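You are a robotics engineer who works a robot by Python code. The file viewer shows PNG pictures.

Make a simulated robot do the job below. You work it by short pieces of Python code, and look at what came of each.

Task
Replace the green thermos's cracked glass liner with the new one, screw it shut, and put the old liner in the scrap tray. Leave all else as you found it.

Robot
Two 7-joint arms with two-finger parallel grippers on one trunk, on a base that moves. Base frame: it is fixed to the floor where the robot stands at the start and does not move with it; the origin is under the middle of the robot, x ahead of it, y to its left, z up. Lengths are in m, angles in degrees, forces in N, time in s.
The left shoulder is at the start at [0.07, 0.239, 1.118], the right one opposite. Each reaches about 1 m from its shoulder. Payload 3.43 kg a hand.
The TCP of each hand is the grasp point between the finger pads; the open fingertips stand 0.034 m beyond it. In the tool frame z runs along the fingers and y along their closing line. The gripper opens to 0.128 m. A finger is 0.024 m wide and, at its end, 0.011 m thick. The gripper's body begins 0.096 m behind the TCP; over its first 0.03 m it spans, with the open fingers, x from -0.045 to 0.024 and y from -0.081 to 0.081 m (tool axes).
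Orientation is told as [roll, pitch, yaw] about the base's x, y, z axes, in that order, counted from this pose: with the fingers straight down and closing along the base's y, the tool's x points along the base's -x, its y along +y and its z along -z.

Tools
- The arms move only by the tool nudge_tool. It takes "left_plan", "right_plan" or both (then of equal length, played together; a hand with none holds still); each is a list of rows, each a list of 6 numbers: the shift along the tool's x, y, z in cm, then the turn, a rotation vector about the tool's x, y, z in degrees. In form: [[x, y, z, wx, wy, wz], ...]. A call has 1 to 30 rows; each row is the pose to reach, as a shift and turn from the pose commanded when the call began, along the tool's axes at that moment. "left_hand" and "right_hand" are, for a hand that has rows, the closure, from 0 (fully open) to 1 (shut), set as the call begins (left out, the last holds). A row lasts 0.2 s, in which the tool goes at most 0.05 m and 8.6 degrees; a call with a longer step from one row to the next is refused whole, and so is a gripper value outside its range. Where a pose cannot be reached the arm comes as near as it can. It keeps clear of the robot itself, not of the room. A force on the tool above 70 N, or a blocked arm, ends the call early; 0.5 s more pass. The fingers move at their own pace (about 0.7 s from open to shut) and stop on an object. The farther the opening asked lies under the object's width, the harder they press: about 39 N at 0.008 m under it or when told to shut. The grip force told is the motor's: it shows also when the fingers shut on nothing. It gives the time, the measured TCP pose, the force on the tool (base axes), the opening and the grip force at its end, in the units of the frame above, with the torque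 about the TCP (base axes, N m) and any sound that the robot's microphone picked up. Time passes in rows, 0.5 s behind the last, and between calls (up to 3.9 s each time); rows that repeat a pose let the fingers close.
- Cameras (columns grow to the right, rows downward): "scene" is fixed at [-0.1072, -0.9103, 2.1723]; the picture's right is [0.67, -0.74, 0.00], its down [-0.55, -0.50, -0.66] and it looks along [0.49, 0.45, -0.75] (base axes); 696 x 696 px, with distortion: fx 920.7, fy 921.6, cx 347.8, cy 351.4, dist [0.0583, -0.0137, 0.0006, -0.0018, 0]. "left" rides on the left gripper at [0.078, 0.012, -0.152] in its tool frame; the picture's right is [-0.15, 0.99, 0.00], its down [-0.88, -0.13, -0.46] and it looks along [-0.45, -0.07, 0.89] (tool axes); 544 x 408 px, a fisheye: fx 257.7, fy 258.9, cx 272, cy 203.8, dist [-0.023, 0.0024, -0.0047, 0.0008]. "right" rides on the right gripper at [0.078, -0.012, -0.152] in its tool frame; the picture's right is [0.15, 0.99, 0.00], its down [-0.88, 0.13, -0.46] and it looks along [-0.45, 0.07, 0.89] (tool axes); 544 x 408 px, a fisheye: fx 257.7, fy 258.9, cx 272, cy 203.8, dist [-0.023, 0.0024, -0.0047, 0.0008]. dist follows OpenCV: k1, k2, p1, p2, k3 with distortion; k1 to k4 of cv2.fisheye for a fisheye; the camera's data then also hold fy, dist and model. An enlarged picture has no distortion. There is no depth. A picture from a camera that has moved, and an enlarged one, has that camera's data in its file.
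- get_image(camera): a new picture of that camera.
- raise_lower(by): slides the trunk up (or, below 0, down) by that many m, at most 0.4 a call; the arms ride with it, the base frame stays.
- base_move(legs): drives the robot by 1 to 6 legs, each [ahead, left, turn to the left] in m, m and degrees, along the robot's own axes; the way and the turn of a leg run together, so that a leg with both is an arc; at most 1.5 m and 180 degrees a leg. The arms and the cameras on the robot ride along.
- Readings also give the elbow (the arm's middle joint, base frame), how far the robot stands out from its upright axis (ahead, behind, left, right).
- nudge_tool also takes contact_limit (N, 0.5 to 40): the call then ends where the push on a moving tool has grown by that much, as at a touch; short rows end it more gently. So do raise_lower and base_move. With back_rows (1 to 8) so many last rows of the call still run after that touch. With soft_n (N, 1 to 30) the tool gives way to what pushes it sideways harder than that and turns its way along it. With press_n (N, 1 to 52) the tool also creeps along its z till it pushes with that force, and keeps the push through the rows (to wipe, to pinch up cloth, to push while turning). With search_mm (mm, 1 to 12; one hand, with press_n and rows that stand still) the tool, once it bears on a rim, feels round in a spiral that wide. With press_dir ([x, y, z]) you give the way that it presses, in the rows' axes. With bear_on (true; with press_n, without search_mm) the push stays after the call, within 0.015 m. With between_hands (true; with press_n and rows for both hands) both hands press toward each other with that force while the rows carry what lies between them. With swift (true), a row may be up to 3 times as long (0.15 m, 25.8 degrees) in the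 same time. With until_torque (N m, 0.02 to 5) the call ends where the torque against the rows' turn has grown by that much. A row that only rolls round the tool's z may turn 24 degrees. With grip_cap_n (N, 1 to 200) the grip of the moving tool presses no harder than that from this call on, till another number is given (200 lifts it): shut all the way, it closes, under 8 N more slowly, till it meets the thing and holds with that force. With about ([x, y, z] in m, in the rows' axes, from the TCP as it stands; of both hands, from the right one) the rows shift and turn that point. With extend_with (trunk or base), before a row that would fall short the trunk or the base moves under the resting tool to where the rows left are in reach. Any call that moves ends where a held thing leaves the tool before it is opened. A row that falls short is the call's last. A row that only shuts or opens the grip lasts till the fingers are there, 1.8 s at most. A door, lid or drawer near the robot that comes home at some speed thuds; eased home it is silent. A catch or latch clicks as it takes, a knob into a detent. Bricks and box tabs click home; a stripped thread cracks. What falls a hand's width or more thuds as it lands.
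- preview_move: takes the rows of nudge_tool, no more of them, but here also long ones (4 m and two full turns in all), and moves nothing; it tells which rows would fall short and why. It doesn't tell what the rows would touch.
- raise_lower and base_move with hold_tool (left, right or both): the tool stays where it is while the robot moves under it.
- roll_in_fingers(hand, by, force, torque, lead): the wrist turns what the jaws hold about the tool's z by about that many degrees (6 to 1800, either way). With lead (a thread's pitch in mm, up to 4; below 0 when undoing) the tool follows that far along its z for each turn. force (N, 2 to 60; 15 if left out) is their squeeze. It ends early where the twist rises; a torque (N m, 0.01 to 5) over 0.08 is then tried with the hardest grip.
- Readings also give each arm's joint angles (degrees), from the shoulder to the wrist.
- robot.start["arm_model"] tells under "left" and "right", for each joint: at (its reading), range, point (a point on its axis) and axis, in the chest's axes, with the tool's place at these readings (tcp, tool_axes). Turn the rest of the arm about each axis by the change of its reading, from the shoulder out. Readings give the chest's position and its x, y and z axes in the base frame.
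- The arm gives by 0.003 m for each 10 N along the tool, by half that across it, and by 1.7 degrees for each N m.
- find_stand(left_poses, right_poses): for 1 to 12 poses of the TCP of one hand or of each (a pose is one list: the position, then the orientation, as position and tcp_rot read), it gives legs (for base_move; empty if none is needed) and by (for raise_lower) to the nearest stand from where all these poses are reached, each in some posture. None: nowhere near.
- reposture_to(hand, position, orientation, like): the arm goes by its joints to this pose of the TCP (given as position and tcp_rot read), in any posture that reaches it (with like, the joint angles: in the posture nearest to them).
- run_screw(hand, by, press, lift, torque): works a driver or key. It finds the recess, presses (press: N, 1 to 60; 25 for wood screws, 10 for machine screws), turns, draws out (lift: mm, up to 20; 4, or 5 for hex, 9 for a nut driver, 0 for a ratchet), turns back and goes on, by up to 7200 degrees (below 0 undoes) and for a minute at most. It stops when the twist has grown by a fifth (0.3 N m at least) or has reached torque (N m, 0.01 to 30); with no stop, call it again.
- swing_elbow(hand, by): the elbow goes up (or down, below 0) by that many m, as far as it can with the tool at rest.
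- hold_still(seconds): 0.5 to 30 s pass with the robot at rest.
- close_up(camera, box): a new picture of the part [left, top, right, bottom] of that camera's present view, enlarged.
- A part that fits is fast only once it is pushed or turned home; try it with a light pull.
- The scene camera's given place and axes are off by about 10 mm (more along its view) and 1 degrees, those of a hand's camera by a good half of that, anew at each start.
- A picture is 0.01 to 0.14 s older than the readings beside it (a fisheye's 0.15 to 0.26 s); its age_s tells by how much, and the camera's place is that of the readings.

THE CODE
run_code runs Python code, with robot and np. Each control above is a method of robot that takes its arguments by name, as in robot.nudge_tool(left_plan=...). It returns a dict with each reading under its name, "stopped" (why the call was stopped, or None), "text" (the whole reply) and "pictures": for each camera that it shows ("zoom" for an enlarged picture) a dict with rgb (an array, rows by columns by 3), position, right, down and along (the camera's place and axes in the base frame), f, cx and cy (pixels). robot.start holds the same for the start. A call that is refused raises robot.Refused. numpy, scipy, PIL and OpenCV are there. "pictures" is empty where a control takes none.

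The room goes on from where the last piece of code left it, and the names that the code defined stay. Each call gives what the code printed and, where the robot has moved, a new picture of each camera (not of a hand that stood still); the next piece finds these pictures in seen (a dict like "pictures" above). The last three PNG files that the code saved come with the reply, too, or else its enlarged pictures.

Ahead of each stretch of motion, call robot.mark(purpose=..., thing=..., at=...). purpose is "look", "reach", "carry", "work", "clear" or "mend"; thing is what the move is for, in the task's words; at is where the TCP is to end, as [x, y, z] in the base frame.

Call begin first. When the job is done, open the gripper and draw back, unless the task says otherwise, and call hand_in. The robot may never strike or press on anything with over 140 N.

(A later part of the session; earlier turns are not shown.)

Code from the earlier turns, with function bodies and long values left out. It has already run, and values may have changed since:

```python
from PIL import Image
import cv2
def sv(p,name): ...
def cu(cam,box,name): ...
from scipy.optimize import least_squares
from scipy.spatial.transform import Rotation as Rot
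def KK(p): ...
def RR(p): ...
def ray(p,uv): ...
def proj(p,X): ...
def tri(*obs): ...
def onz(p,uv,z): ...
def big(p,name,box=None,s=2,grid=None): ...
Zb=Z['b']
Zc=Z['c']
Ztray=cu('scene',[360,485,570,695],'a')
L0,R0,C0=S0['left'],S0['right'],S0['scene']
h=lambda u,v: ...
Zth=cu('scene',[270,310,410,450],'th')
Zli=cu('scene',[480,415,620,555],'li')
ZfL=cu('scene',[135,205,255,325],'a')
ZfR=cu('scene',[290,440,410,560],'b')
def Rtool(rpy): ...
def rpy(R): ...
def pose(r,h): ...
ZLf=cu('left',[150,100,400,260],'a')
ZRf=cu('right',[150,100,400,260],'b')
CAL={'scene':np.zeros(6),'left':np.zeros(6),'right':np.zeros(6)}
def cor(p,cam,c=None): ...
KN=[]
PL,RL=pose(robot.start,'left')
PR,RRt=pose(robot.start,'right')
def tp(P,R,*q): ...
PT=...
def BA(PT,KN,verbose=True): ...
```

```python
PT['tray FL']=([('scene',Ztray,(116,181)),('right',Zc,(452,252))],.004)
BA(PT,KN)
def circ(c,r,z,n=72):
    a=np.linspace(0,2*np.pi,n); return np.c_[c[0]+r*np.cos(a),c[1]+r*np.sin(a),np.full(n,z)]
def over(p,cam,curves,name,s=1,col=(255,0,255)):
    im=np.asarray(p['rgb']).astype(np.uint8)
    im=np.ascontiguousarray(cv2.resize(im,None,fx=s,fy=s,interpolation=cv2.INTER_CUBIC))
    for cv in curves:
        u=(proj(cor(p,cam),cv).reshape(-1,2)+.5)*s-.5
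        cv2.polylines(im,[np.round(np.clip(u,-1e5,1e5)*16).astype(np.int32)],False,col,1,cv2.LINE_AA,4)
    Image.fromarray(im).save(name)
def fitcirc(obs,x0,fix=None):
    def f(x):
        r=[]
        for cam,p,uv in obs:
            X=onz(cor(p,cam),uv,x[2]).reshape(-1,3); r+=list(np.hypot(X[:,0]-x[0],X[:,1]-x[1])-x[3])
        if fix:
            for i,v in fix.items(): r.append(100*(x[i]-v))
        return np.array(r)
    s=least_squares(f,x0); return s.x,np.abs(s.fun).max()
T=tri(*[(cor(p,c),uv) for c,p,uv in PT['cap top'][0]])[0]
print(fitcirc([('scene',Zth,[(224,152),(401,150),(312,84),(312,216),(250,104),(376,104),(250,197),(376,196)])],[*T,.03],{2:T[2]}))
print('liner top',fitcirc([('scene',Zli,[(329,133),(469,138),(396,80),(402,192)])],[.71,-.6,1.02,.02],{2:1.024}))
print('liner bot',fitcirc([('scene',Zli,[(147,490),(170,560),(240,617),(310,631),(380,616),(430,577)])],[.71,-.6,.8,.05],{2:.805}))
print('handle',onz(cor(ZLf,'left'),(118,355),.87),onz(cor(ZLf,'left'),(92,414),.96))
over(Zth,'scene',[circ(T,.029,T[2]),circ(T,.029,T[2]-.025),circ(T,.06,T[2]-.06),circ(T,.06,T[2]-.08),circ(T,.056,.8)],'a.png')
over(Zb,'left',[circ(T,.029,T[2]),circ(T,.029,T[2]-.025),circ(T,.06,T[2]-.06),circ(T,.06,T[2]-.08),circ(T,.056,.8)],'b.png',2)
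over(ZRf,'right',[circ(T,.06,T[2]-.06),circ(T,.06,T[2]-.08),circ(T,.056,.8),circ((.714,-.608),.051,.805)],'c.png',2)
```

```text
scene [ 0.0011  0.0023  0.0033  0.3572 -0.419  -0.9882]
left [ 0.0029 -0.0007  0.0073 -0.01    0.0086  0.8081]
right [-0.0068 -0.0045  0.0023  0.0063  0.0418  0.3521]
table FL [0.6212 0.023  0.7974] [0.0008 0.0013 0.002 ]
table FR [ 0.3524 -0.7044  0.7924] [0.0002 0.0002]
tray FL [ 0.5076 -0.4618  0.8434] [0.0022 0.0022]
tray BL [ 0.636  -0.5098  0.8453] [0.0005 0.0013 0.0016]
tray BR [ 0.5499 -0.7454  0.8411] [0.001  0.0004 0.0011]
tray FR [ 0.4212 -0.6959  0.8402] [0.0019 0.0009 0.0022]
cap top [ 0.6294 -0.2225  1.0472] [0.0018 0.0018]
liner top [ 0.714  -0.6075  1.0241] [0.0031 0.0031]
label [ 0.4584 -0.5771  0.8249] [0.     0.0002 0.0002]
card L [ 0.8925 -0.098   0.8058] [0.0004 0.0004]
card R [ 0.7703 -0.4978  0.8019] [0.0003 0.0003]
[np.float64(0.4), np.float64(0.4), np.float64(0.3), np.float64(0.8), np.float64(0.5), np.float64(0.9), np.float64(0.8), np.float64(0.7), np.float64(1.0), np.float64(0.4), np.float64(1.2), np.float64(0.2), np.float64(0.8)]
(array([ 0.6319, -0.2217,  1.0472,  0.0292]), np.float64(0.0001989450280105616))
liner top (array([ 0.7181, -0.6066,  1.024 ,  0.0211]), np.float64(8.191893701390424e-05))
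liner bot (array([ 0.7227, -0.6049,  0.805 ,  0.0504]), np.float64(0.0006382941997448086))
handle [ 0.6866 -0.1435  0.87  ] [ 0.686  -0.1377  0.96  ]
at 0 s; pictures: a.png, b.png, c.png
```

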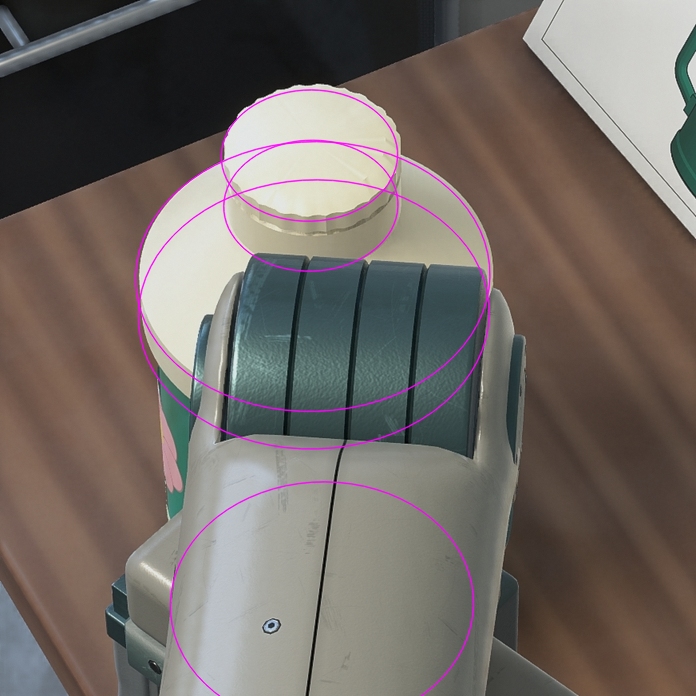

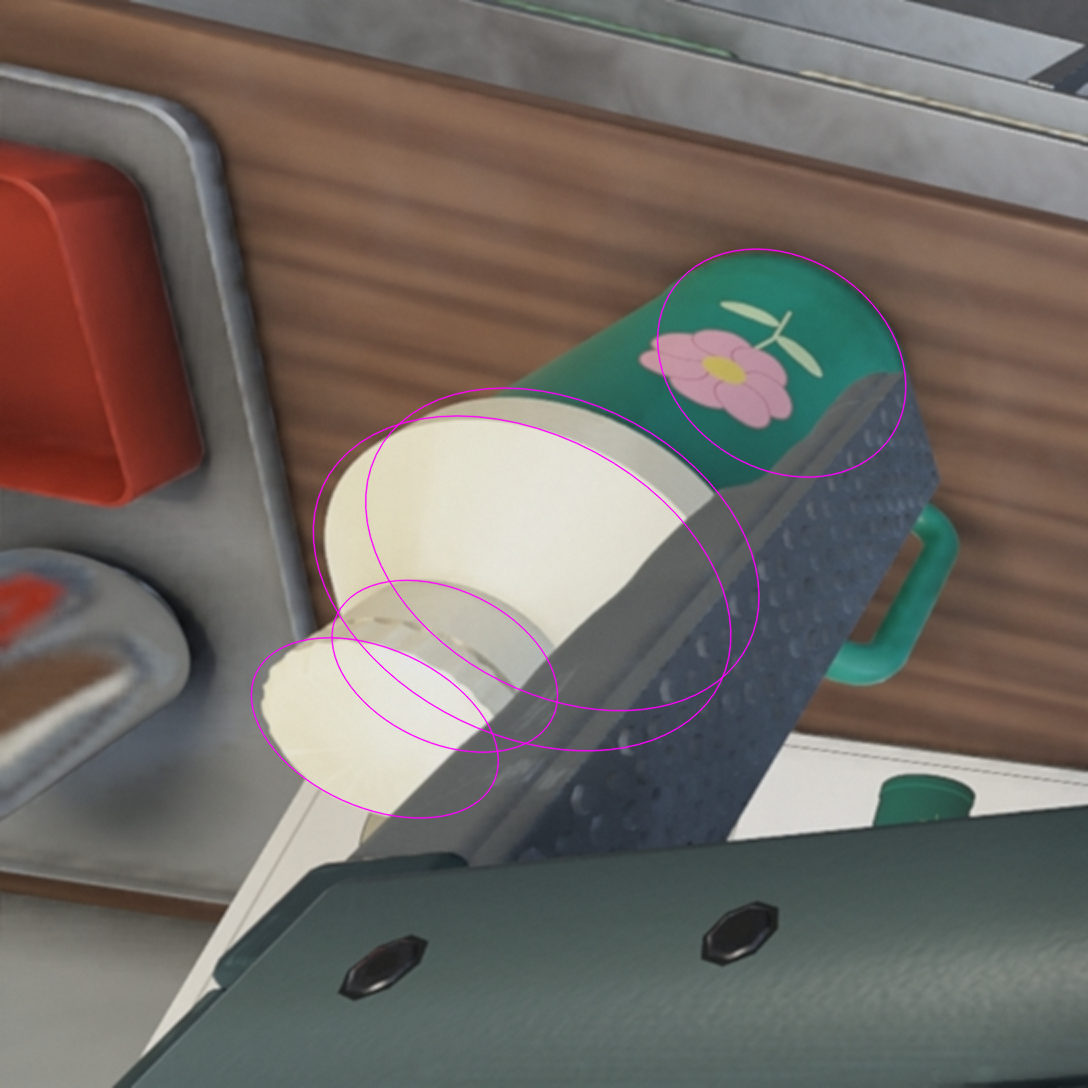

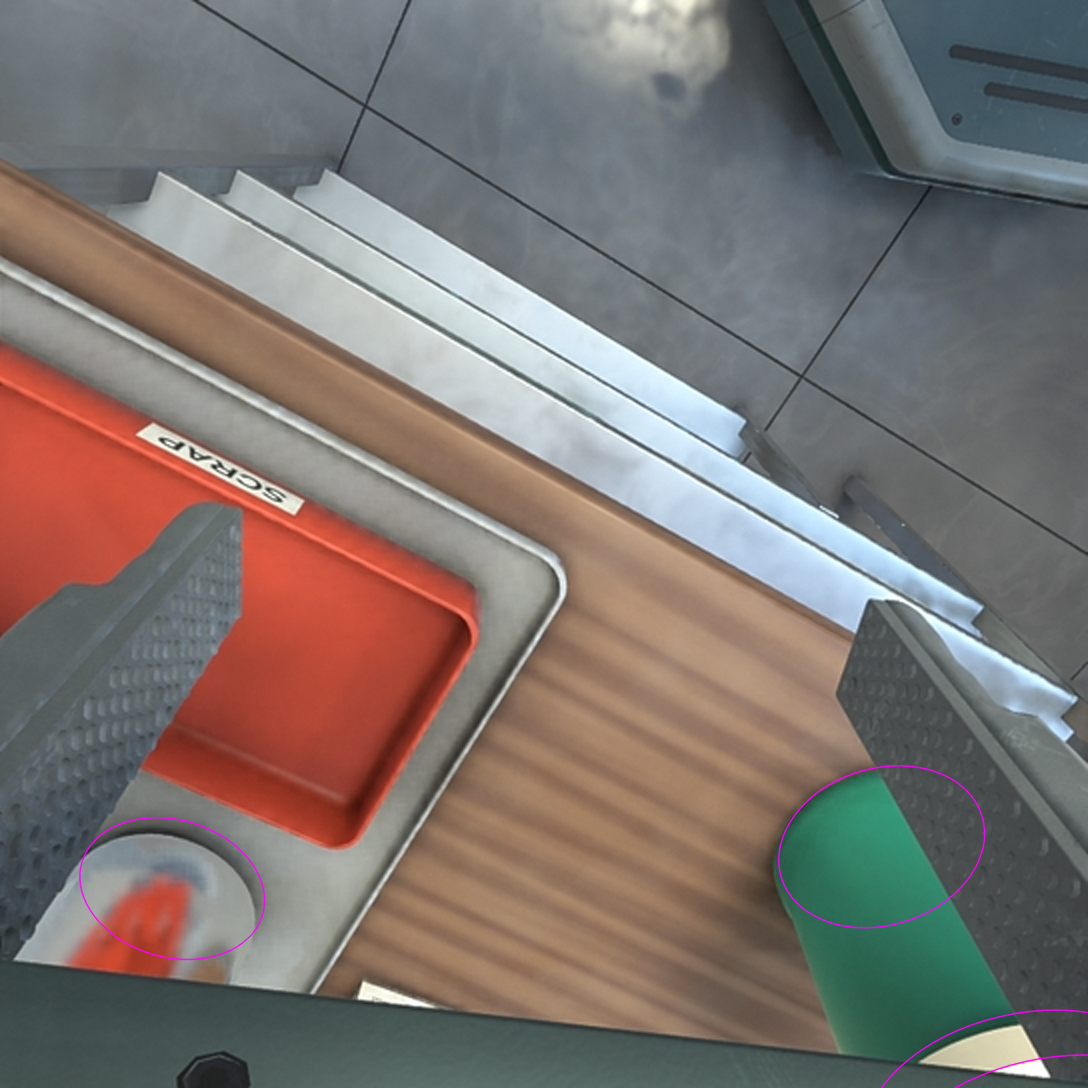

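```python
AM=robot.start['arm_model']
def fk(hnd,q,full=False):
    m=AM[hnd];R=np.eye(3);t=np.zeros(3);pts=[]
    for i in range(7):
        a=np.array(m['axis'][i]);a/=np.linalg.norm(a);p=np.array(m['point'][i])
        pts.append(R@p+t)
        Ri=Rot.from_rotvec(a*np.radians(q[i]-m['at'][i])).as_matrix()
        t=R@(p-Ri@p)+t;R=R@Ri
    P=R@np.array(m['tcp'])+t;Rt=R@np.array(m['tool_axes']).T
    return (P,Rt,np.array(pts)) if full else (P,Rt)
def ik(hnd,P,R,chest,hd,q0,wc=0.0):
    Rc=Rot.from_euler('z',hd,degrees=True).as_matrix()
    Pc=Rc.T@(np.array(P)-chest);Rr=Rc.T@R
    rg=np.array(AM[hnd]['range']);mid=rg.mean(1);hw=(rg[:,1]-rg[:,0])/2
    q0=np.clip(q0,rg[:,0]+1,rg[:,1]-1)
    def f(q):
        p,r=fk(hnd,q)
        return np.r_[(p-Pc)*1000,Rot.from_matrix(r.T@Rr).as_rotvec()*300,(q-q0)*0.005,wc*((q-mid)/hw)**4]
    s=least_squares(f,q0,bounds=(rg[:,0],rg[:,1]))
    el=Rc@fk(hnd,s.x,True)[2][3]+chest
    return s.x,np.linalg.norm(s.fun[:6]),el
def Rside(az,inc,up=True):
    a,i=np.radians([az,inc]);z=np.array([np.cos(a)*np.cos(i),np.sin(a)*np.cos(i),-np.sin(i)])
    x=np.array([0,0,1.])-z[2]*z;x/=np.linalg.norm(x)
    if not up:x=-x
    return np.c_[x,np.cross(z,x),z]
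Rdown=lambda yaw:Rtool([0,0,yaw])
qL=np.array(robot.start['left_joint angles']);qR=np.array(robot.start['right_joint angles'])
TH=np.array([.631,-.222])
rng=np.random.default_rng(0)
for chest,hd in(([0,0,1.25],0),([.06,-.15,1.25],0),([.06,-.15,1.25],-15)):
    chest=np.array(chest);print(chest,hd)
    for up in(True,False):
        for az in(-25,0):
            q,e,el=ik('left',[*TH,.9],Rside(az,15,up),chest,hd,qL,3);print(' L',up,az,q.round(),round(e,1),el)
    for P in([*TH,1.04],[*TH,1.25],[.72,-.606,1.03],[.72,-.606,1.2],[.53,-.6,1.03],[.62,-.38,.88]):
        q,e,el=ik('right',P,Rdown(0),chest,hd,qR,3);print(' R',P,q.round(),round(e,1),el)
```

```text
[0.   0.   1.25] 0
 L True -25 [   6.  -23.  -21.   90. -164.   26.  -33.] 70.9 [0.1359 0.0623 0.8658]
 L True 0 [   1.  -23.  -20.   84. -164.    2.  -34.] 163.6 [0.1035 0.0627 0.8611]
 L False -25 [  95.  -23. -143.   91. -164.   73.  -38.] 31.5 [0.4536 0.0556 1.2596]
 L False 0 [  78.  -22. -127.   77. -164.   93.  -53.] 0.1 [0.4406 0.0545 1.1522]
 R [np.float64(0.631), np.float64(-0.222), 1.04] [ -64.  147.   53.   96.  -69.   67. -129.] 0.1 [ 0.4109 -0.4489  1.3964]
 R [np.float64(0.631), np.float64(-0.222), 1.25] [ -54.  147.   67.   85.  -61.   91. -134.] 0.1 [ 0.3781 -0.4454  1.4611]
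 R [0.72, -0.606, 1.03] [ -66.  131.   42.   62.  -66.   69. -172.] 53.9 [ 0.3487 -0.5453  1.3516]
 R [0.72, -0.606, 1.2] [ -66.  130.   72.   54.  -82.   95. -172.] 58.5 [ 0.343  -0.546   1.3646]
 R [0.53, -0.6, 1.03] [ -42.  113.   25.   90.  -73.   71. -170.] 0.1 [ 0.2074 -0.6274  1.3638]
 R [0.62, -0.38, 0.88] [ -66.  147.   20.   91.  -58.   38. -151.] 2.0 [ 0.412  -0.4615  1.373 ]
[ 0.06 -0.15  1.25] 0
 L True -25 [  -8.  -23.  -13.  115. -164.   41.  -39.] 23.8 [ 0.1016 -0.0835  0.8584]
 L True 0 [ -14.  -23.  -14.  108. -164.   14.  -39.] 109.1 [ 0.0615 -0.0838  0.8631]
 L False -25 [  99.  -18. -147.  116. -164.   91.  -29.] 61.9 [ 0.5281 -0.0554  1.2899]
 L False 0 [  87.  -13. -139.  108. -162.  107.  -34.] 0.1 [ 0.5367 -0.0264  1.2024]
 R [np.float64(0.631), np.float64(-0.222), 1.04] [ -66.  147.   64.  113.  -76.   64. -107.] 67.4 [ 0.4744 -0.5962  1.3918]
 R [np.float64(0.631), np.float64(-0.222), 1.25] [ -65.  147.   90.  102.  -67.   92. -109.] 58.6 [ 0.4669 -0.5934  1.4129]
 R [0.72, -0.606, 1.03] [ -60.  135.   38.   79.  -62.   67. -161.] 0.1 [ 0.4121 -0.6786  1.3859]
 R [0.72, -0.606, 1.2] [ -51.  135.   48.   72.  -61.   88. -164.] 0.1 [ 0.3887 -0.6741  1.4343]
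 R [0.53, -0.6, 1.03] [ -35.  117.   20.  118.  -77.   65. -142.] 0.0 [ 0.2675 -0.7642  1.4021]
 R [0.62, -0.38, 0.88] [ -66.  147.   33.  112.  -84.   41. -115.] 32.4 [ 0.474  -0.6058  1.3775]
[ 0.06 -0.15  1.25] -15
 L True -25 [ -11.  -23.    0.  124. -164.   42.  -38.] 20.8 [ 0.1034 -0.0857  0.8568]
 L True 0 [  98.  -18. -147.  124. -131.  111. -172.] 97.7 [ 0.5369 -0.1807  1.2813]
 L False -25 [  95.   -3. -147.  125. -164.  104.  -29.] 65.8 [ 0.5901 -0.0808  1.2621]
 L False 0 [  90.   -6. -147.  117. -152.  112.  -18.] 0.1 [ 0.5796 -0.1057  1.225 ]
 R [np.float64(0.631), np.float64(-0.222), 1.04] [ -66.  147.   67.  118.  -78.   55. -115.] 179.4 [ 0.3447 -0.6875  1.3938]
 R [np.float64(0.631), np.float64(-0.222), 1.25] [ -65.  147.   90.  110.  -68.   76. -117.] 167.9 [ 0.3399 -0.684   1.4094]
 R [0.72, -0.606, 1.03] [ -66.  147.   49.   79.  -64.   63. -162.] 52.4 [ 0.3443 -0.6922  1.3844]
 R [0.72, -0.606, 1.2] [ -66.  147.   72.   68.  -70.   90. -163.] 37.8 [ 0.3443 -0.6865  1.3964]
 R [0.53, -0.6, 1.03] [ -56.  136.   41.  108.  -71.   62. -147.] 0.1 [ 0.2608 -0.7408  1.4148]
 R [0.62, -0.38, 0.88] [ -66.  147.   44.  114.  -85.   41. -123.] 135.2 [ 0.3437 -0.6939  1.382 ]
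at 0 s; pictures: none, as the robot has not moved
```

```python
import time
_M={}
for hnd in AM:
    m=AM[hnd];A=np.array(m['axis']);A/=np.linalg.norm(A,axis=1)[:,None]
    Ks=np.array([[[0,-a[2],a[1]],[a[2],0,-a[0]],[-a[1],a[0],0]] for a in A])
    _M[hnd]=(A,Ks,Ks@Ks,np.array(m['point']),np.array(m['at']),np.array(m['tcp']),np.array(m['tool_axes']).T,np.array(m['range']))
def fkj(hnd,q):
    A,K,K2,Pn,at,tcp,Ta,rg=_M[hnd];d=np.radians(q-at)
    Rs=np.eye(3)+np.sin(d)[:,None,None]*K+(1-np.cos(d))[:,None,None]*K2
    R=np.eye(3);t=np.zeros(3);ps=np.empty((7,3));ax=np.empty((7,3))
    for i in range(7):
        ps[i]=R@Pn[i]+t;ax[i]=R@A[i];R=R@Rs[i];t=ps[i]-R@Pn[i]
    P=R@tcp+t
    return P,R@Ta,np.r_[np.cross(ax,P-ps).T,ax.T],ps
def rv(R): return cv2.Rodrigues(np.ascontiguousarray(R))[0].ravel()
def ik(hnd,P,R,chest,hd,q0,it=80,wc=.15):
    Rc=Rot.from_euler('z',hd,degrees=True).as_matrix();Pc=Rc.T@(np.array(P)-chest);Rr=Rc.T@R
    rg=_M[hnd][7];q=np.array(q0,float);W=np.array([1,1,1,.3,.3,.3])
    for k in range(it):
        p,r,J,ps=fkj(hnd,q);e=np.r_[Pc-p,rv(Rr@r.T)]*W;J=J*W[:,None]
        Ji=J.T@np.linalg.inv(J@J.T+1e-4*np.eye(6))
        g=np.exp(-(q-rg[:,0])/20)-np.exp(-(rg[:,1]-q)/20)
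        dq=Ji@e+(wc if k<it-6 else 0)*(np.eye(7)-Ji@J)@g
        dq*=min(1,.4/(np.abs(dq).max()+1e-9))
        q=np.clip(q+np.degrees(dq),rg[:,0],rg[:,1])
    return q,np.linalg.norm(e)*1000,Rc@ps[3]+chest
def marg(hnd,q):
    rg=_M[hnd][7];return np.minimum(q-rg[:,0],rg[:,1]-q).min()
def allik(hnd,P,R,chest,hd,n=20):
    rg=_M[hnd][7];out=[]
    for k in range(n):
        q,e,el=ik(hnd,P,R,np.array(chest),hd,rng.uniform(rg[:,0],rg[:,1]),120,.3)
        if e<1 and all(np.abs(q-o[0]).max()>40 for o in out): out.append((q,marg(hnd,q),el))
    return sorted(out,key=lambda o:-o[1])
t=time.time()
for chest,hd in(([0,0,1.25],0),([.06,-.15,1.25],0),([.03,-.2,1.25],-15)):
    print(chest,hd)
    for up in(True,False):
        for az in(-30,0):
            for q,m,el in allik('left',[*TH,.9],Rside(az,20,up),chest,hd): print(' L',up,az,q.round(),round(m),el)
    for P in([*TH,1.04],[.72,-.606,1.03]):
        for q,m,el in allik('right',P,Rdown(0),chest,hd): print(' R',np.array(P),q.round(),round(m),el)
print(time.time()-t)
```

```text
[0, 0, 1.25] 0
 L True -30 [  50.    2.  -85.   93.  -14.  -61. -107.] 25 [0.3975 0.2245 0.977 ]
 L True -30 [ 34.  -2. -65.  93. 162.  55.  50.] 2 [0.3174 0.1951 0.9046]
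 L True 0 [  41.  -14.  -77.   79.  -32.  -85. -103.] 9 [0.3391 0.1071 0.9466]
 L True 0 [ 29. -18. -61.  79. 134.  76.  65.] 5 [0.2716 0.0786 0.9096]
 L True 0 [  80.  -22. -126.   79. -158.   90.  126.] 1 [0.4457 0.0569 1.1686]
 L False -30 [ 44.   1. -78.  93. -16. -59.  66.] 24 [0.3726 0.2191 0.9497]
 L False -30 [  39.   -0.  -72.   93.  163.   57. -122.] 1 [0.3457 0.2092 0.9254]
 L False 0 [ 38. -14. -74.  79. -34. -84.  75.] 9 [0.3269 0.1032 0.9377]
 L False 0 [  30.  -18.  -63.   79.  136.   77. -114.] 5 [0.2786 0.0823 0.9121]
 L False 0 [  81.  -23. -128.   79. -157.   90.  -53.] 0 [0.4449 0.053  1.1741]
 R [ 0.631 -0.222  1.04 ] [ 100.   39. -102.   96.  -82.   83. -124.] 32 [ 0.4156 -0.4805  1.3097]
 R [ 0.631 -0.222  1.04 ] [  99.   39. -101.   96.   97.  -84.   56.] 31 [ 0.4158 -0.4813  1.3044]
 R [ 0.72  -0.606  1.03 ] [ 94.  15. 100.  34.  78.  87. 132.] 28 [ 0.472  -0.3763  1.2758]
 R [ 0.72  -0.606  1.03 ] [ 92.  14.  92.  34. -94. -90. -49.] 25 [ 0.4729 -0.3751  1.2641]
 R [ 0.72  -0.606  1.03 ] [ 91.  44. -90.  34.  90. -91. -10.] 24 [ 0.3945 -0.5145  1.2587]
[0.06, -0.15, 1.25] 0
 L True -30 [  42.   22.  -82.  117.  -17.  -64. -111.] 27 [0.4048 0.2241 0.9511]
 L True -30 [ -3. -18. -20. 117.   4. -53. 157.] 5 [ 0.1356 -0.0497  0.8444]
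 L True -30 [ 43.  23. -83. 117. 163.  64.  70.] 1 [0.4101 0.225  0.9566]
 L True 0 [  23.    2.  -65.  109.  -40.  -85. -119.] 25 [0.311  0.0792 0.8624]
 L True 0 [  6.  -9. -46. 109. 131.  67.  42.] 14 [ 0.1964 -0.0022  0.8367]
 L True 0 [  86.   -9. -134.  109. -162.  104.  140.] 2 [ 0.5428 -0.0003  1.1985]
 L False -30 [ 30.  19. -67. 117. -15. -60.  53.] 27 [0.3436 0.2023 0.8965]
 L False -30 [  47.   23.  -87.  117.  163.   66. -105.] 1 [0.4257 0.2267 0.9734]
 L False 0 [ 19.   0. -60. 109. -43. -81.  56.] 23 [0.281  0.0625 0.8503]
 L False 0 [  17.   -1.  -59.  109.  136.   80. -126.] 22 [0.2721 0.057  0.8475]
 L False 0 [  88.  -12. -137.  109. -159.  102.  -36.] 5 [ 0.5405 -0.0173  1.2156]
 R [ 0.631 -0.222  1.04 ] [ 102.   25. -103.  103.  -81.   80. -104.] 35 [ 0.5211 -0.5375  1.3289]
 R [ 0.631 -0.222  1.04 ] [ 101.   25. -101.  103.   98.  -81.   77.] 34 [ 0.522  -0.5389  1.3214]
 R [ 0.72  -0.606  1.03 ] [ 96.  54. -98.  79.  94. -88.  25.] 27 [ 0.4007 -0.717   1.2761]
 R [ 0.72  -0.606  1.03 ] [  96.   54.  -99.   79.  -86.   87. -155.] 17 [ 0.4007 -0.7168  1.2784]
 R [ 0.72  -0.606  1.03 ] [105. -11. 114.  79.  70.  73. 118.] 12 [ 0.5399 -0.3334  1.3532]
 R [ 0.72  -0.606  1.03 ] [-59. 136.  34.  79. 120. -65.  17.] 7 [ 0.4143 -0.6723  1.3944]
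 R [ 0.72  -0.606  1.03 ] [ -61.  134.   38.   79.  -62.   67. -161.] 5 [ 0.4119 -0.6794  1.3846]
[0.03, -0.2, 1.25] -15
 L True -30 [  32.   43.  -69.  127.  -19.  -63. -108.] 17 [0.4069 0.2254 0.9709]
 L True -30 [ -4. -12.   1. 127.  13. -57. 155.] 11 [ 0.138  -0.0752  0.8306]
 L True -30 [ 44.  45. -84. 127. 159.  67.  84.] 5 [0.4497 0.2251 1.0158]
 L True 0 [  15.   16.  -48.  121.  -40.  -85. -121.] 23 [0.3068 0.0734 0.8518]
 L True 0 [  7.   8. -38. 121. 137.  77.  48.] 23 [0.2464 0.0334 0.8304]
 L False -30 [ 13.  33. -44. 127. -13. -57.  49.] 17 [0.3185 0.1927 0.8936]
 L False -30 [ 46.  45. -88. 127. 158.  68. -94.] 6 [0.4591 0.2233 1.0266]
 L False 0 [ 10.  11. -42. 121. -42. -80.  52.] 23 [0.2693 0.0504 0.837 ]
 L False 0 [  11.   12.  -43.  121.  139.   81. -126.] 23 [0.2773 0.0557 0.8397]
 L False 0 [  90.    7. -144.  121. -161.  108.  -27.] 3 [ 0.578  -0.0638  1.2273]
 R [ 0.631 -0.222  1.04 ] [ 100.   -3. -100.   78.  -78.   82. -117.] 20 [ 0.4526 -0.5063  1.3176]
 R [ 0.72  -0.606  1.03 ] [ 94.  23. -97.  57.  96. -88.  19.] 27 [ 0.3907 -0.6822  1.2768]
6.180119514465332
at 0 s; pictures: none, as the robot has not moved
```

```python
print('wall right',onz(cor(R0,'right'),[h(130,238),h(0,285)],0))
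print('base',onz(cor(R0,'right'),[h(655,85),h(722,180),h(828,204),h(895,165)],0.22))
chest=np.array([.054,-.153,1.25]);hd=0
RLg=Rside(-10,15);PLg=np.array([*TH,.905])
PLp=PLg-.14*RLg[:,2]
qLp,e,el=ik('left',PLp,RLg,chest,hd,[30,10,-70,115,-30,-75,-115]);print(PLp,rpy(RLg),qLp,e,el)
print(ik('left',PLg,RLg,chest,hd,qLp))
for s in np.linspace(0,1,11):
    P,R,J,ps=fkj('left',qL+(qLp-qL)*s);P=P+chest
    tips=[P+R@np.array([0,y,.034]) for y in(-.07,.07)]
    print(round(s,1),P,R[:,2].round(2),[ (round(np.hypot(*(t[:2]-TH)),3),round(t[2],3)) for t in tips],ps[3]+chest)
PRp=np.array([*TH,1.13])
qRp,e,el=ik('right',PRp,Rdown(100),chest,hd,[102,25,-103,103,-81,80,155],wc=0);print(qRp,e,el)
for s in np.linspace(0,1,11):
    P,R,J,ps=fkj('right',qR+(qRp-qR)*s);P=P+chest
    print(round(s,1),P,R[:,2].round(2),ps[3]+chest)
```

```text
wall right [[ 0.564  -1.7027  0.    ]
 [ 0.7239 -2.6778  0.    ]]
base [[ 0.1265 -0.2863  0.22  ]
 [ 0.283  -0.1201  0.22  ]
 [ 0.2629  0.1306  0.22  ]
 [ 0.1148  0.2903  0.22  ]]
[ 0.4978 -0.1985  0.9412] [  0.  75. 170.] [   9.8872    9.0405  -69.462   131.6646  -49.494   -82.1695 -130.4294] 2.1677797545656836e-13 [0.2064 0.1247 0.8308]
(array([  26.7352,   10.0691,  -69.2248,  112.4283,  -37.0092,  -75.8426, -116.2006]), np.float64(3.57874756446653e-13), array([0.324 , 0.1325, 0.8745]))
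0.0 [ 0.6047 -0.1398  1.2404] [ 0.01 -0.   -1.  ] [(np.float64(0.029), np.float64(1.207)), (np.float64(0.154), np.float64(1.206))] [0.5298 0.1671 1.3534]
0.1 [ 0.5728 -0.2251  1.1751] [-0.15 -0.32 -0.94] [(np.float64(0.106), np.float64(1.167)), (np.float64(0.077), np.float64(1.12))] [0.5419 0.1629 1.2862]
0.2 [ 0.5288 -0.2998  1.1441] [-0.31 -0.6  -0.74] [(np.float64(0.191), np.float64(1.164)), (np.float64(0.117), np.float64(1.074))] [0.5429 0.1586 1.2179]
0.3 [ 0.4894 -0.3563  1.1438] [-0.39 -0.81 -0.44] [(np.float64(0.247), np.float64(1.189)), (np.float64(0.205), np.float64(1.069))] [0.5329 0.1544 1.1502]
0.4 [ 0.4679 -0.3901  1.1621] [-0.35 -0.93 -0.1 ] [(np.float64(0.264), np.float64(1.224)), (np.float64(0.269), np.float64(1.094))] [0.512  0.1501 1.0849]
0.5 [ 0.47   -0.3995  1.1823] [-0.18 -0.96  0.22] [(np.float64(0.242), np.float64(1.25)), (np.float64(0.297), np.float64(1.129))] [0.4808 0.1459 1.0237]
0.6 [ 0.4923 -0.386   1.1873] [ 0.1  -0.9   0.43] [(np.float64(0.191), np.float64(1.249)), (np.float64(0.285), np.float64(1.155))] [0.4402 0.1416 0.9683]
0.7 [ 0.5226 -0.3535  1.1645] [ 0.43 -0.76  0.48] [(np.float64(0.123), np.float64(1.211)), (np.float64(0.245), np.float64(1.151))] [0.391  0.1374 0.9202]
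0.8 [ 0.544  -0.3077  1.1103] [ 0.73 -0.58  0.36] [(np.float64(0.054), np.float64(1.137)), (np.float64(0.191), np.float64(1.109))] [0.3347 0.1332 0.8805]
0.9 [ 0.5397 -0.2542  1.0309] [ 0.92 -0.38  0.09] [(np.float64(0.039), np.float64(1.037)), (np.float64(0.14), np.float64(1.031))] [0.2726 0.1289 0.8505]
1.0 [ 0.4978 -0.1985  0.9412] [ 0.95 -0.17 -0.26] [(np.float64(0.124), np.float64(0.932)), (np.float64(0.124), np.float64(0.932))] [0.2064 0.1247 0.8308]
[108.7623  24.009  -98.8509  99.1626 -73.0512  86.3586 153.2771] 2.326341149472307e-13 [ 0.5042 -0.5353  1.3778]
0.0 [ 0.4513 -0.596   1.2114] [ 0.01 -0.   -1.  ] [ 0.16   -0.7705  1.4477]
0.1 [ 0.4497 -0.6219  1.1834] [ 0.05  0.15 -0.99] [ 0.1331 -0.7992  1.3831]
0.2 [ 0.46   -0.6233  1.1474] [ 0.07  0.3  -0.95] [ 0.1323 -0.8154  1.3138]
0.3 [ 0.483  -0.6     1.1127] [ 0.07  0.43 -0.9 ] [ 0.1575 -0.8186  1.2498]
0.4 [ 0.5144 -0.5549  1.0872] [ 0.04  0.53 -0.85] [ 0.205  -0.8087  1.2002]
0.5 [ 0.5476 -0.4936  1.0749] [-0.02  0.58 -0.81] [ 0.2677 -0.7863  1.1721]
0.6 [ 0.5759 -0.4239  1.0751] [-0.09  0.57 -0.81] [ 0.337  -0.7524  1.1695]
0.7 [ 0.5958 -0.3546  1.0839] [-0.14  0.51 -0.85] [ 0.4032 -0.7085  1.1931]
0.8 [ 0.6082 -0.2938  1.0967] [-0.16  0.38 -0.91] [ 0.4574 -0.6565  1.2398]
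0.9 [ 0.618  -0.2483  1.1112] [-0.11  0.21 -0.97] [ 0.4926 -0.598   1.304 ]
1.0 [ 0.631 -0.222  1.13 ] [ 0. -0. -1.] [ 0.5042 -0.5353  1.3778]
at 0 s; pictures: none, as the robot has not moved
```

```python
def show(r,hs=('left','right')):
    global last; last=r
    print('t',r['time'],'stopped:',r['stopped'])
    for hh in hs:
        print(' ',hh,r[hh+'_position'],r[hh+'_tcp_rot'],'F',r[hh+'_contact_force'],'T',r[hh+'_wrist_torque'],'w',r[hh+'_grip_width'],r[hh+'_gripper_force'],'q',r[hh+'_joint angles'])
def handpts(P,R):
    q=[[x,y,z] for x in(-.012,.012) for y in(-.08,-.064,.064,.08) for z in(.034,0,-.04,-.08)]+[[x,y,-.096] for x in(-.045,.024) for y in(-.08,0,.08)]+[[.1,0,-.135]]
    return P+np.array(q)@R.T
def clr(X):
    r=np.hypot(*(X[:,:2]-TH).T)
    return min(np.hypot(np.maximum(r-.03,0),np.maximum(X[:,2]-1.048,0)).min(),np.hypot(np.maximum(r-.06,0),np.maximum(X[:,2]-1.0,0)).min())
c0=np.array([.004,-.003,1.25]);D=np.array([.05,-.15,0])
PLp=PLg-.125*RLg[:,2]
qLp,e,el=ik('left',PLp-D,RLg,c0,0,qLp)
cl=[clr(handpts(fkj('left',qL+(qLp-qL)*s)[0]+c0,fkj('left',qL+(qLp-qL)*s)[1])) for s in np.linspace(0,1,41)]
cb=[clr(handpts(PLp-D*s,RLg)) for s in np.linspace(0,1,21)]
print(qLp,min(cl),min(cb))
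assert min(cl)>.04 and min(cb)>.035
robot.mark(purpose='reach',thing='green thermos',at=PLg.tolist())
show(robot.raise_lower(by=.132))
r=robot.reposture_to(hand='left',position=(PLp-D).tolist(),orientation=rpy(RLg).tolist(),like=qLp.tolist());show(r);print(r['text'])
```

```text
[  11.529     9.1505  -68.8259  129.8813  -47.9046  -81.5586 -129.212 ] 0.06893048553146838 0.045038122546626286
t 2.3 stopped: None
  left [0.5584, 0.0102, 1.2353] [0.1, 0.2, 0.0] F [0.7, -0.5, -0.5] T [-0.01, -0.01, 0.02] w 0.1278 0.1 q [102.6, 14.6, -72.1, 92.4, -76.2, 110.1, -97.9]
  right [0.4053, -0.4471, 1.2035] [0.2, 0.1, 0.0] F [-0.4, 0.2, 0.3] T [0.0, 0.04, 0.0] w 0.1278 0.0 q [-2.8, 116.2, 17.1, 122.1, -60.7, 87.0, -144.0]
t 9.5 stopped: None
  left [0.463, -0.051, 0.9373] [-0.2, 74.8, 169.9] F [0.2, 0.5, 0.3] T [-0.01, 0.03, 0.0] w 0.1278 0.2 q [36.6, 12.9, -92.8, 130.3, 140.0, 103.3, 72.3]
  right [0.4042, -0.4472, 1.2051] [0.1, 0.0, 0.1] F [-0.6, -0.3, 0.4] T [0.03, -0.03, 0.0] w 0.1278 0.1 q [-3.1, 116.4, 17.2, 121.9, -60.6, 86.9, -144.2]
time: 9.5
left_position: [0.463, -0.051, 0.9373]
left_tcp_rot: [-0.2, 74.8, 169.9]
left_contact_force: [0.2, 0.5, 0.3]
left_wrist_torque: [-0.01, 0.03, 0.0]
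left_grip_width: 0.1278
left_gripper_force: 0.2
left_joint angles: [36.6, 12.9, -92.8, 130.3, 140.0, 103.3, 72.3]
left_elbow: [0.3217, 0.3037, 0.9077]
right_position: [0.4042, -0.4472, 1.2051]
right_tcp_rot: [0.1, 0.0, 0.1]
right_contact_force: [-0.6, -0.3, 0.4]
right_wrist_torque: [0.03, -0.03, 0.0]
right_grip_width: 0.1278
right_gripper_force: 0.1
right_joint angles: [-3.1, 116.4, 17.2, 121.9, -60.6, 86.9, -144.2]
right_elbow: [0.1119, -0.6211, 1.4492]
trunk travel left (down, up): [-0.73, 0.21]
robot x, y, heading: [-0.0025, 0.0011, -0.3]
stands out: [0.511, 0.299, 0.375, 0.709]
chest position: [0.0046, -0.0022, 1.2494]
chest axes: [[1.0, 0.0, -0.0024], [0.0, 1.0, 0.0017], [0.0024, -0.0017, 1.0]]
at 10 s; pictures: scene, right, left
```

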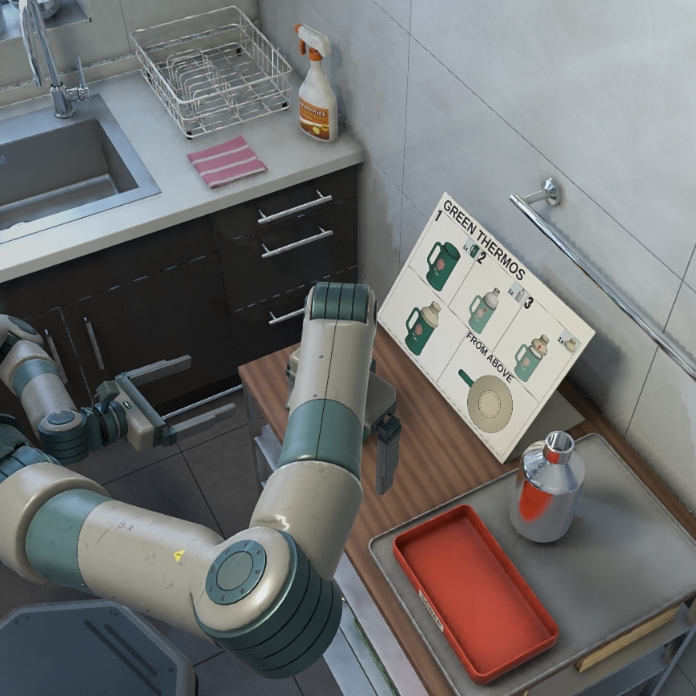

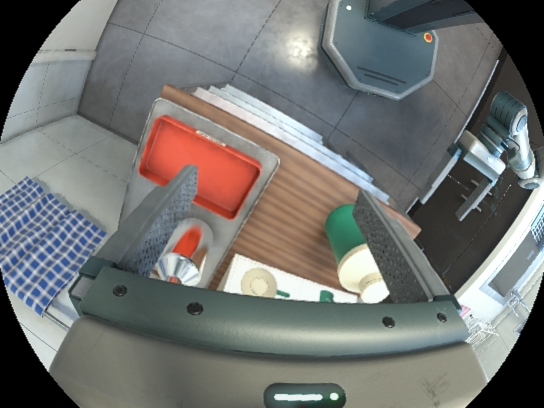

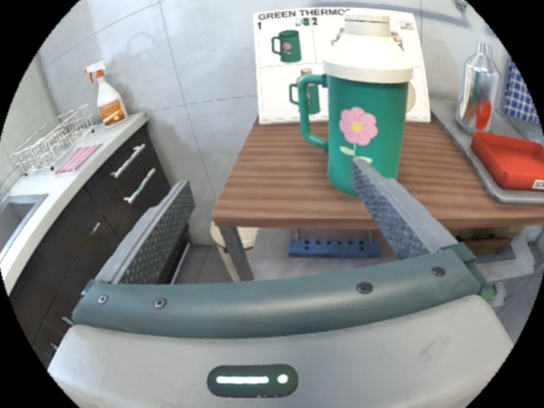

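```python
S1=dict(seen);r1=last
Z1l=cu('left',[255,2,455,202],'a')
Z1r=cu('right',[300,195,420,315],'b')
Z1rl=cu('right',[130,185,250,305],'c')
Z1ll=cu('left',[435,35,535,135],'d')
Z1f=cu('scene',[125,345,245,465],'e')
over(Z1l,'left',[circ(TH,.029,1.047),circ(TH,.029,1.022),circ(TH,.06,.987),circ(TH,.06,.967),circ(TH,.056,.8)],'a.png',2)
big(Z1ll,'d.png');sv(Z1f,'e.png')
```

```text
a (544, 544, 3) {'position': array([ 0.3362, -0.0405,  1.0526]), 'right': array([-0.2082, -0.9677, -0.1421]), 'down': array([-0.6364,  0.2444, -0.7316]), 'along': array([ 0.7427, -0.0619, -0.6668]), 'f': np.float64(388.5), 'cx': np.float64(39.4), 'cy': np.float64(546.5), 'age_s': np.float64(0.182)}
b (544, 544, 3) {'position': array([ 0.3269, -0.4585,  1.3574]), 'right': array([-0.1483,  0.989 ,  0.0024]), 'down': array([0.8813, 0.131 , 0.454 ]), 'along': array([ 0.4486,  0.0695, -0.891 ]), 'f': np.float64(904.9), 'cx': np.float64(-99.1), 'cy': np.float64(48.8), 'age_s': np.float64(0.225)}
c (544, 544, 3) {'position': array([ 0.3269, -0.4585,  1.3574]), 'right': array([-0.1483,  0.989 ,  0.0024]), 'down': array([0.8813, 0.131 , 0.454 ]), 'along': array([ 0.4486,  0.0695, -0.891 ]), 'f': np.float64(942.4), 'cx': np.float64(624.8), 'cy': np.float64(88.6), 'age_s': np.float64(0.225)}
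d (544, 544, 3) {'position': array([ 0.3362, -0.0405,  1.0526]), 'right': array([-0.2082, -0.9677, -0.1421]), 'down': array([-0.6364,  0.2444, -0.7316]), 'along': array([ 0.7427, -0.0619, -0.6668]), 'f': np.float64(298.5), 'cx': np.float64(-96.4), 'cy': np.float64(640.0), 'age_s': np.float64(0.182)}
e (696, 696, 3) {'position': array([-0.1072, -0.9103,  2.1723]), 'right': array([ 0.6729, -0.7398,  0.    ]), 'down': array([-0.5529, -0.5029, -0.6644]), 'along': array([ 0.4915,  0.4471, -0.7473]), 'f': np.float64(5355.2), 'cx': np.float64(1291.0), 'cy': np.float64(37.1), 'age_s': np.float64(0.094)}
at 10 s; pictures: a.png, d.png, e.png
```

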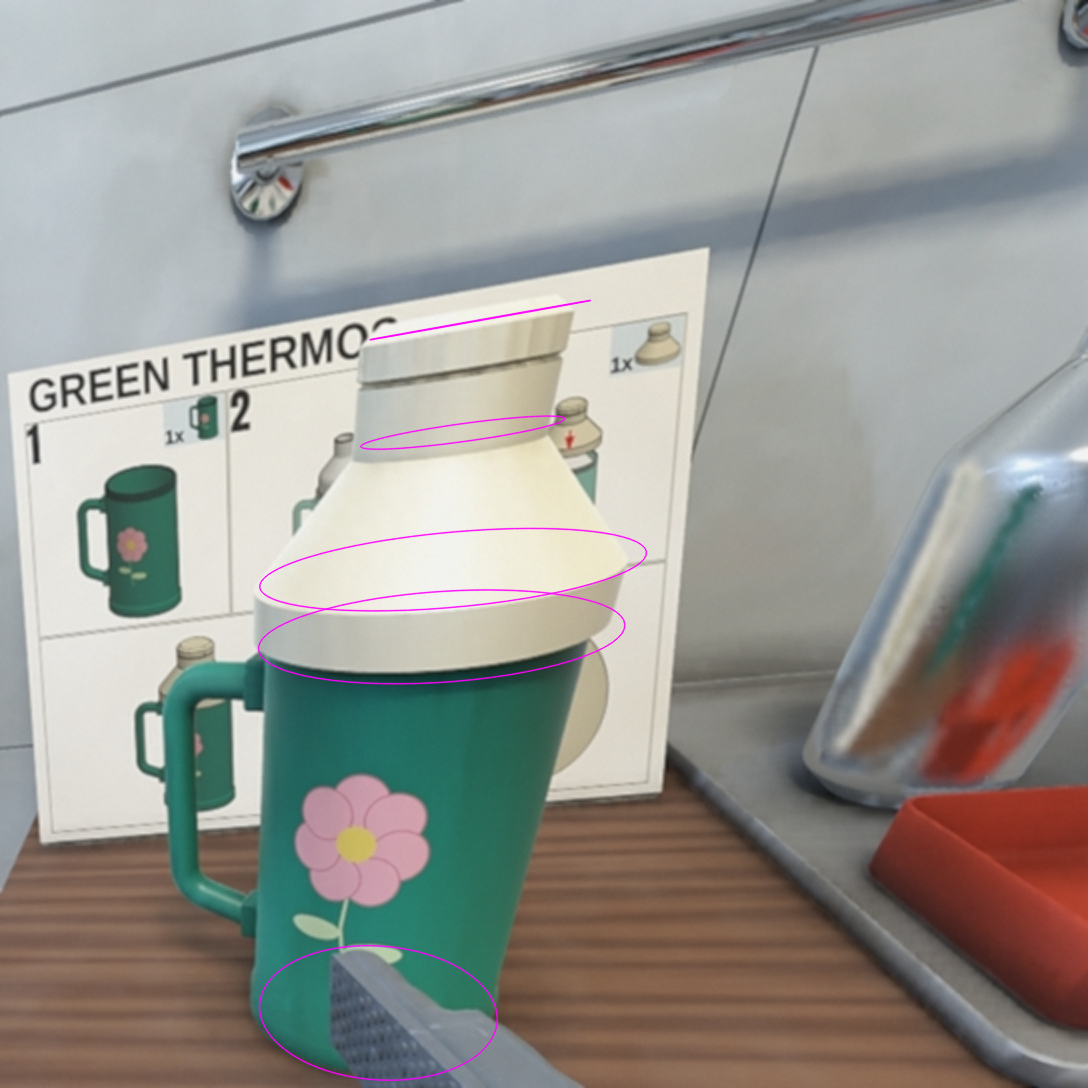

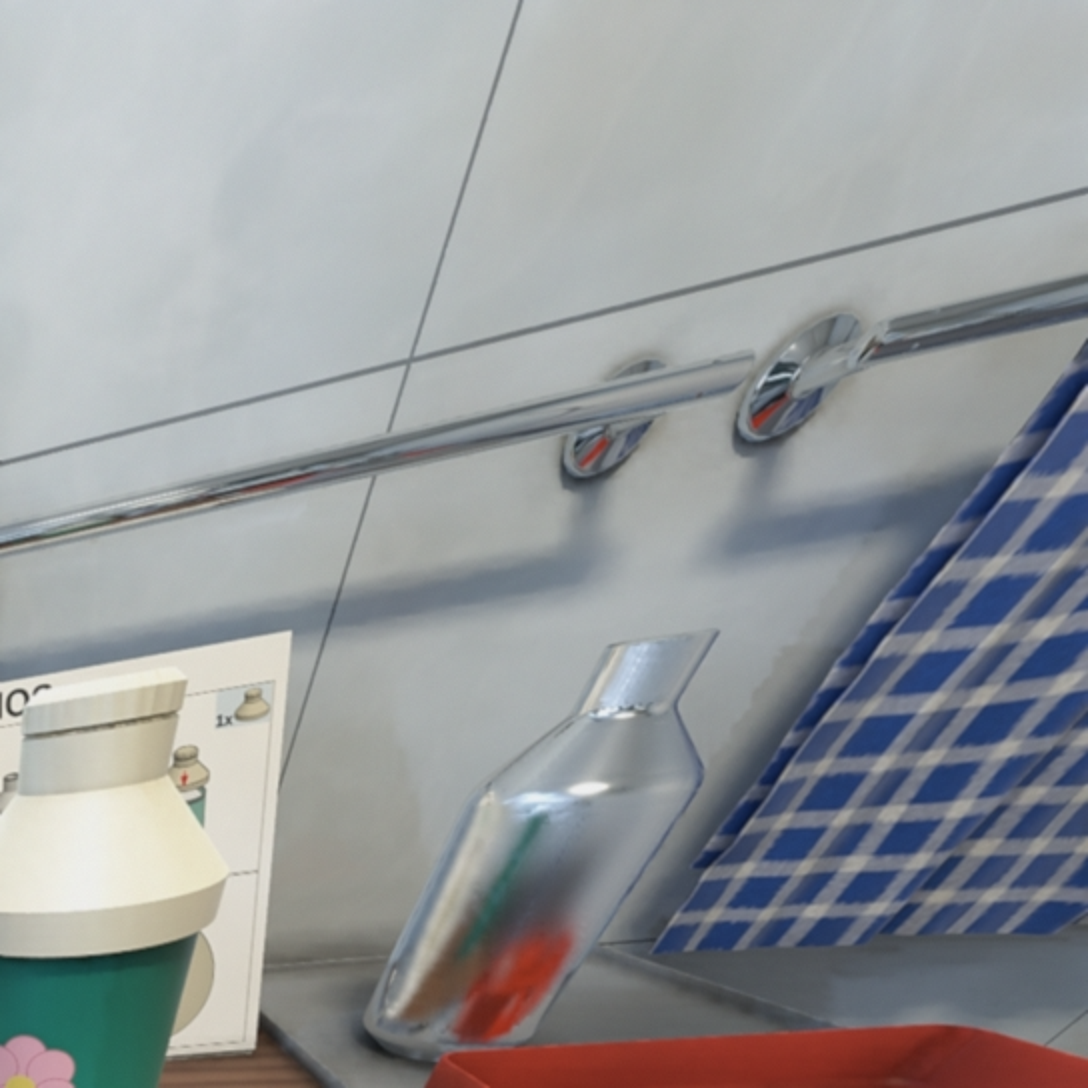

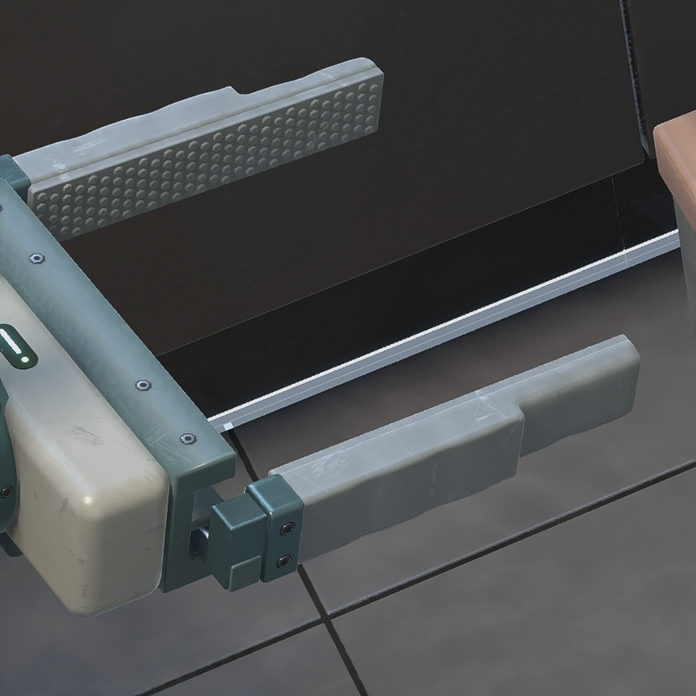

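```python
for hnd in('left','right'):
    P,R=pose(r1,hnd);z=S1[hnd];print('cam in tool',R.T@(z['position']-P),(RR(z)@R).ravel())
P,R=pose(r1,'left')
for uv,q in(((384,72),(.012,.064)),((378,131),(-.012,.064)),((624,334),(.012,-.064))):
    KN.append(('scene',Z1f,uv,tp(P,R,*q,.034),.0015));print(uv,proj(cor(Z1f,'scene'),KN[-1][3]))
Zc2=cu('scene',[365,185,615,475],'e')
PT['card L'][0].append(('left',Z1l,h(41,844)))
PT['card R'][0].append(('left',Z1l,h(662,792)))
PT['card TL']=([('scene',Zc2,(239,17)),('left',Z1l,h(8,374))],.0015)
PT['card TR']=([('scene',Zc2,(601,353)),('left',Z1l,h(709,248))],.0015)
PT['flower']=([('left',Zb,h(724,370)),('left',Z1l,h(356,844))],.0015)
PT['liner top']=([('scene',Zli,(399,136)),('left',Z1ll,h(663,637))],.002)
PT['cap top']=([('scene',Zth,(312,150)),('left',Z1l,h(465,324))],.002)
PT['table FL']=([('scene',Z1f,(655,129)),('left',ZLf,(287,239)),('right',R0,h(885,514))],.003)
BA(PT,KN)
def onplane(p,uv,X0,n):
    d=ray(p,uv).reshape(-1,3);X=p['position']+d*(((np.array(X0)-p['position'])@n)/(d@n))[:,None];return X
def prof(p,cam,uvs,C):
    q=cor(p,cam);n=np.r_[np.array(C[:2])-q['position'][:2],0];n/=np.linalg.norm(n)
    X=onplane(q,uvs,[*C[:2],1],n);s=np.array([n[1],-n[0],0])
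    d=ray(q,uvs).reshape(-1,3)[:,:2];d/=np.linalg.norm(d,axis=1)[:,None];w=np.array(C[:2])-q['position'][:2]
    return np.c_[-(w[0]*d[:,1]-w[1]*d[:,0]),X[:,2]]
T=tri(*[(cor(p,c),uv) for c,p,uv in PT['cap top'][0]])[0];NL=tri(*[(cor(p,c),uv) for c,p,uv in PT['liner top'][0]])[0]
print(prof(Z1l,'left',[h(*u) for u in[(361,345),(574,310),(358,382),(568,350),(354,461),(548,434),(255,597),(629,562),(256,645),(611,620),(261,760),(556,760),(256,900),(520,900),(250,1000),(215,680),(215,698),(210,880),(210,898),(167,790),(196,790)]],T))
print(prof(Z1ll,'left',[h(*u) for u in[(609,646),(719,629),(576,712),(677,705),(482,790),(704,772),(364,1020)]],NL))
```

```text
cam in tool [ 0.0781  0.0114 -0.1525] [-0.1464  0.9892 -0.0002 -0.8815 -0.1306 -0.4537 -0.4489 -0.0662  0.8912]
cam in tool [ 0.0773 -0.0109 -0.1523] [ 0.1466  0.9893 -0.0007 -0.8815  0.1303 -0.4538 -0.4487  0.0672  0.8911]
(384, 72) [621.3348 324.9166]
(378, 131) [611.4084 384.1792]
(624, 334) [384.5885  67.53  ]
e (696, 696, 3) {'position': array([-0.1072, -0.9103,  2.1723]), 'right': array([ 0.6729, -0.7398,  0.    ]), 'down': array([-0.5529, -0.5029, -0.6644]), 'along': array([ 0.4915,  0.4471, -0.7473]), 'f': np.float64(2214.6), 'cx': np.float64(6.9), 'cy': np.float64(399.2), 'age_s': np.float64(0.094)}
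scene [ 0.0031  0.0007  0.0049  0.4292 -0.349  -0.9784]
left [ 0.0021 -0.0003  0.007  -0.1121 -0.2044  0.7091]
right [-0.0072 -0.0046  0.0025  0.0263 -0.058   0.309 ]
table FL [0.6216 0.0238 0.7976] [0.0008 0.0021 0.002 ]
table FR [ 0.3522 -0.7053  0.7889] [0.0007 0.0007]
tray FL [ 0.5085 -0.4614  0.8416] [0.0022 0.0022]
tray BL [ 0.6365 -0.5094  0.8436] [0.0006 0.0006 0.0011]
tray BR [ 0.5505 -0.7451  0.8388] [0.0003 0.0011 0.0012]
tray FR [ 0.4216 -0.6957  0.8381] [0.0014 0.0016 0.0027]
cap top [ 0.6322 -0.2213  1.0467] [0.0007 0.0007]
liner top [ 0.7168 -0.6069  1.0271] [0.001 0.001]
label [ 0.4588 -0.5768  0.823 ] [0.0006 0.0005 0.001 ]
card L [ 0.8933 -0.0969  0.8037] [0.0008 0.0007 0.0005]
card R [ 0.771  -0.4973  0.8013] [0.0004 0.0006 0.001 ]
card TL [ 1.036  -0.1411  1.0619] [0.0007 0.0007]
card TR [ 0.9144 -0.5405  1.0605] [0.0003 0.0003]
flower [ 0.5902 -0.1811  0.9123] [0.0002 0.0002]
[np.float64(0.3), np.float64(0.6), np.float64(0.4), np.float64(0.8), np.float64(0.5), np.float64(0.9), np.float64(0.9), np.float64(0.6), np.float64(1.3), np.float64(0.2), np.float64(1.5), np.float64(0.6), np.float64(0.3), np.float64(100.4), np.float64(100.7), np.float64(108.9)]
[[-0.0294  1.0465]
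 [ 0.0277  1.046 ]
 [-0.0294  1.0381]
 [ 0.0283  1.0377]
 [-0.0286  1.0185]
 [ 0.0277  1.019 ]
 [-0.0596  0.9819]
 [ 0.0584  0.9836]
 [-0.0589  0.9657]
 [ 0.058   0.9672]
 [-0.056   0.9218]
 [ 0.0532  0.921 ]
 [-0.0567  0.8555]
 [ 0.054   0.862 ]
 [-0.0586  0.796 ]
 [-0.0742  0.9538]
 [-0.0743  0.947 ]
 [-0.0777  0.865 ]
 [-0.0779  0.8553]
 [-0.0948  0.9087]
 [-0.0828  0.9088]]
[[-0.0206  1.0272]
 [ 0.0187  1.0276]
 [-0.0197  0.9995]
 [ 0.0203  0.9979]
 [-0.0452  0.9643]
 [ 0.0469  0.9668]
 [-0.0492  0.814 ]]
at 10 s; pictures: e.png
```

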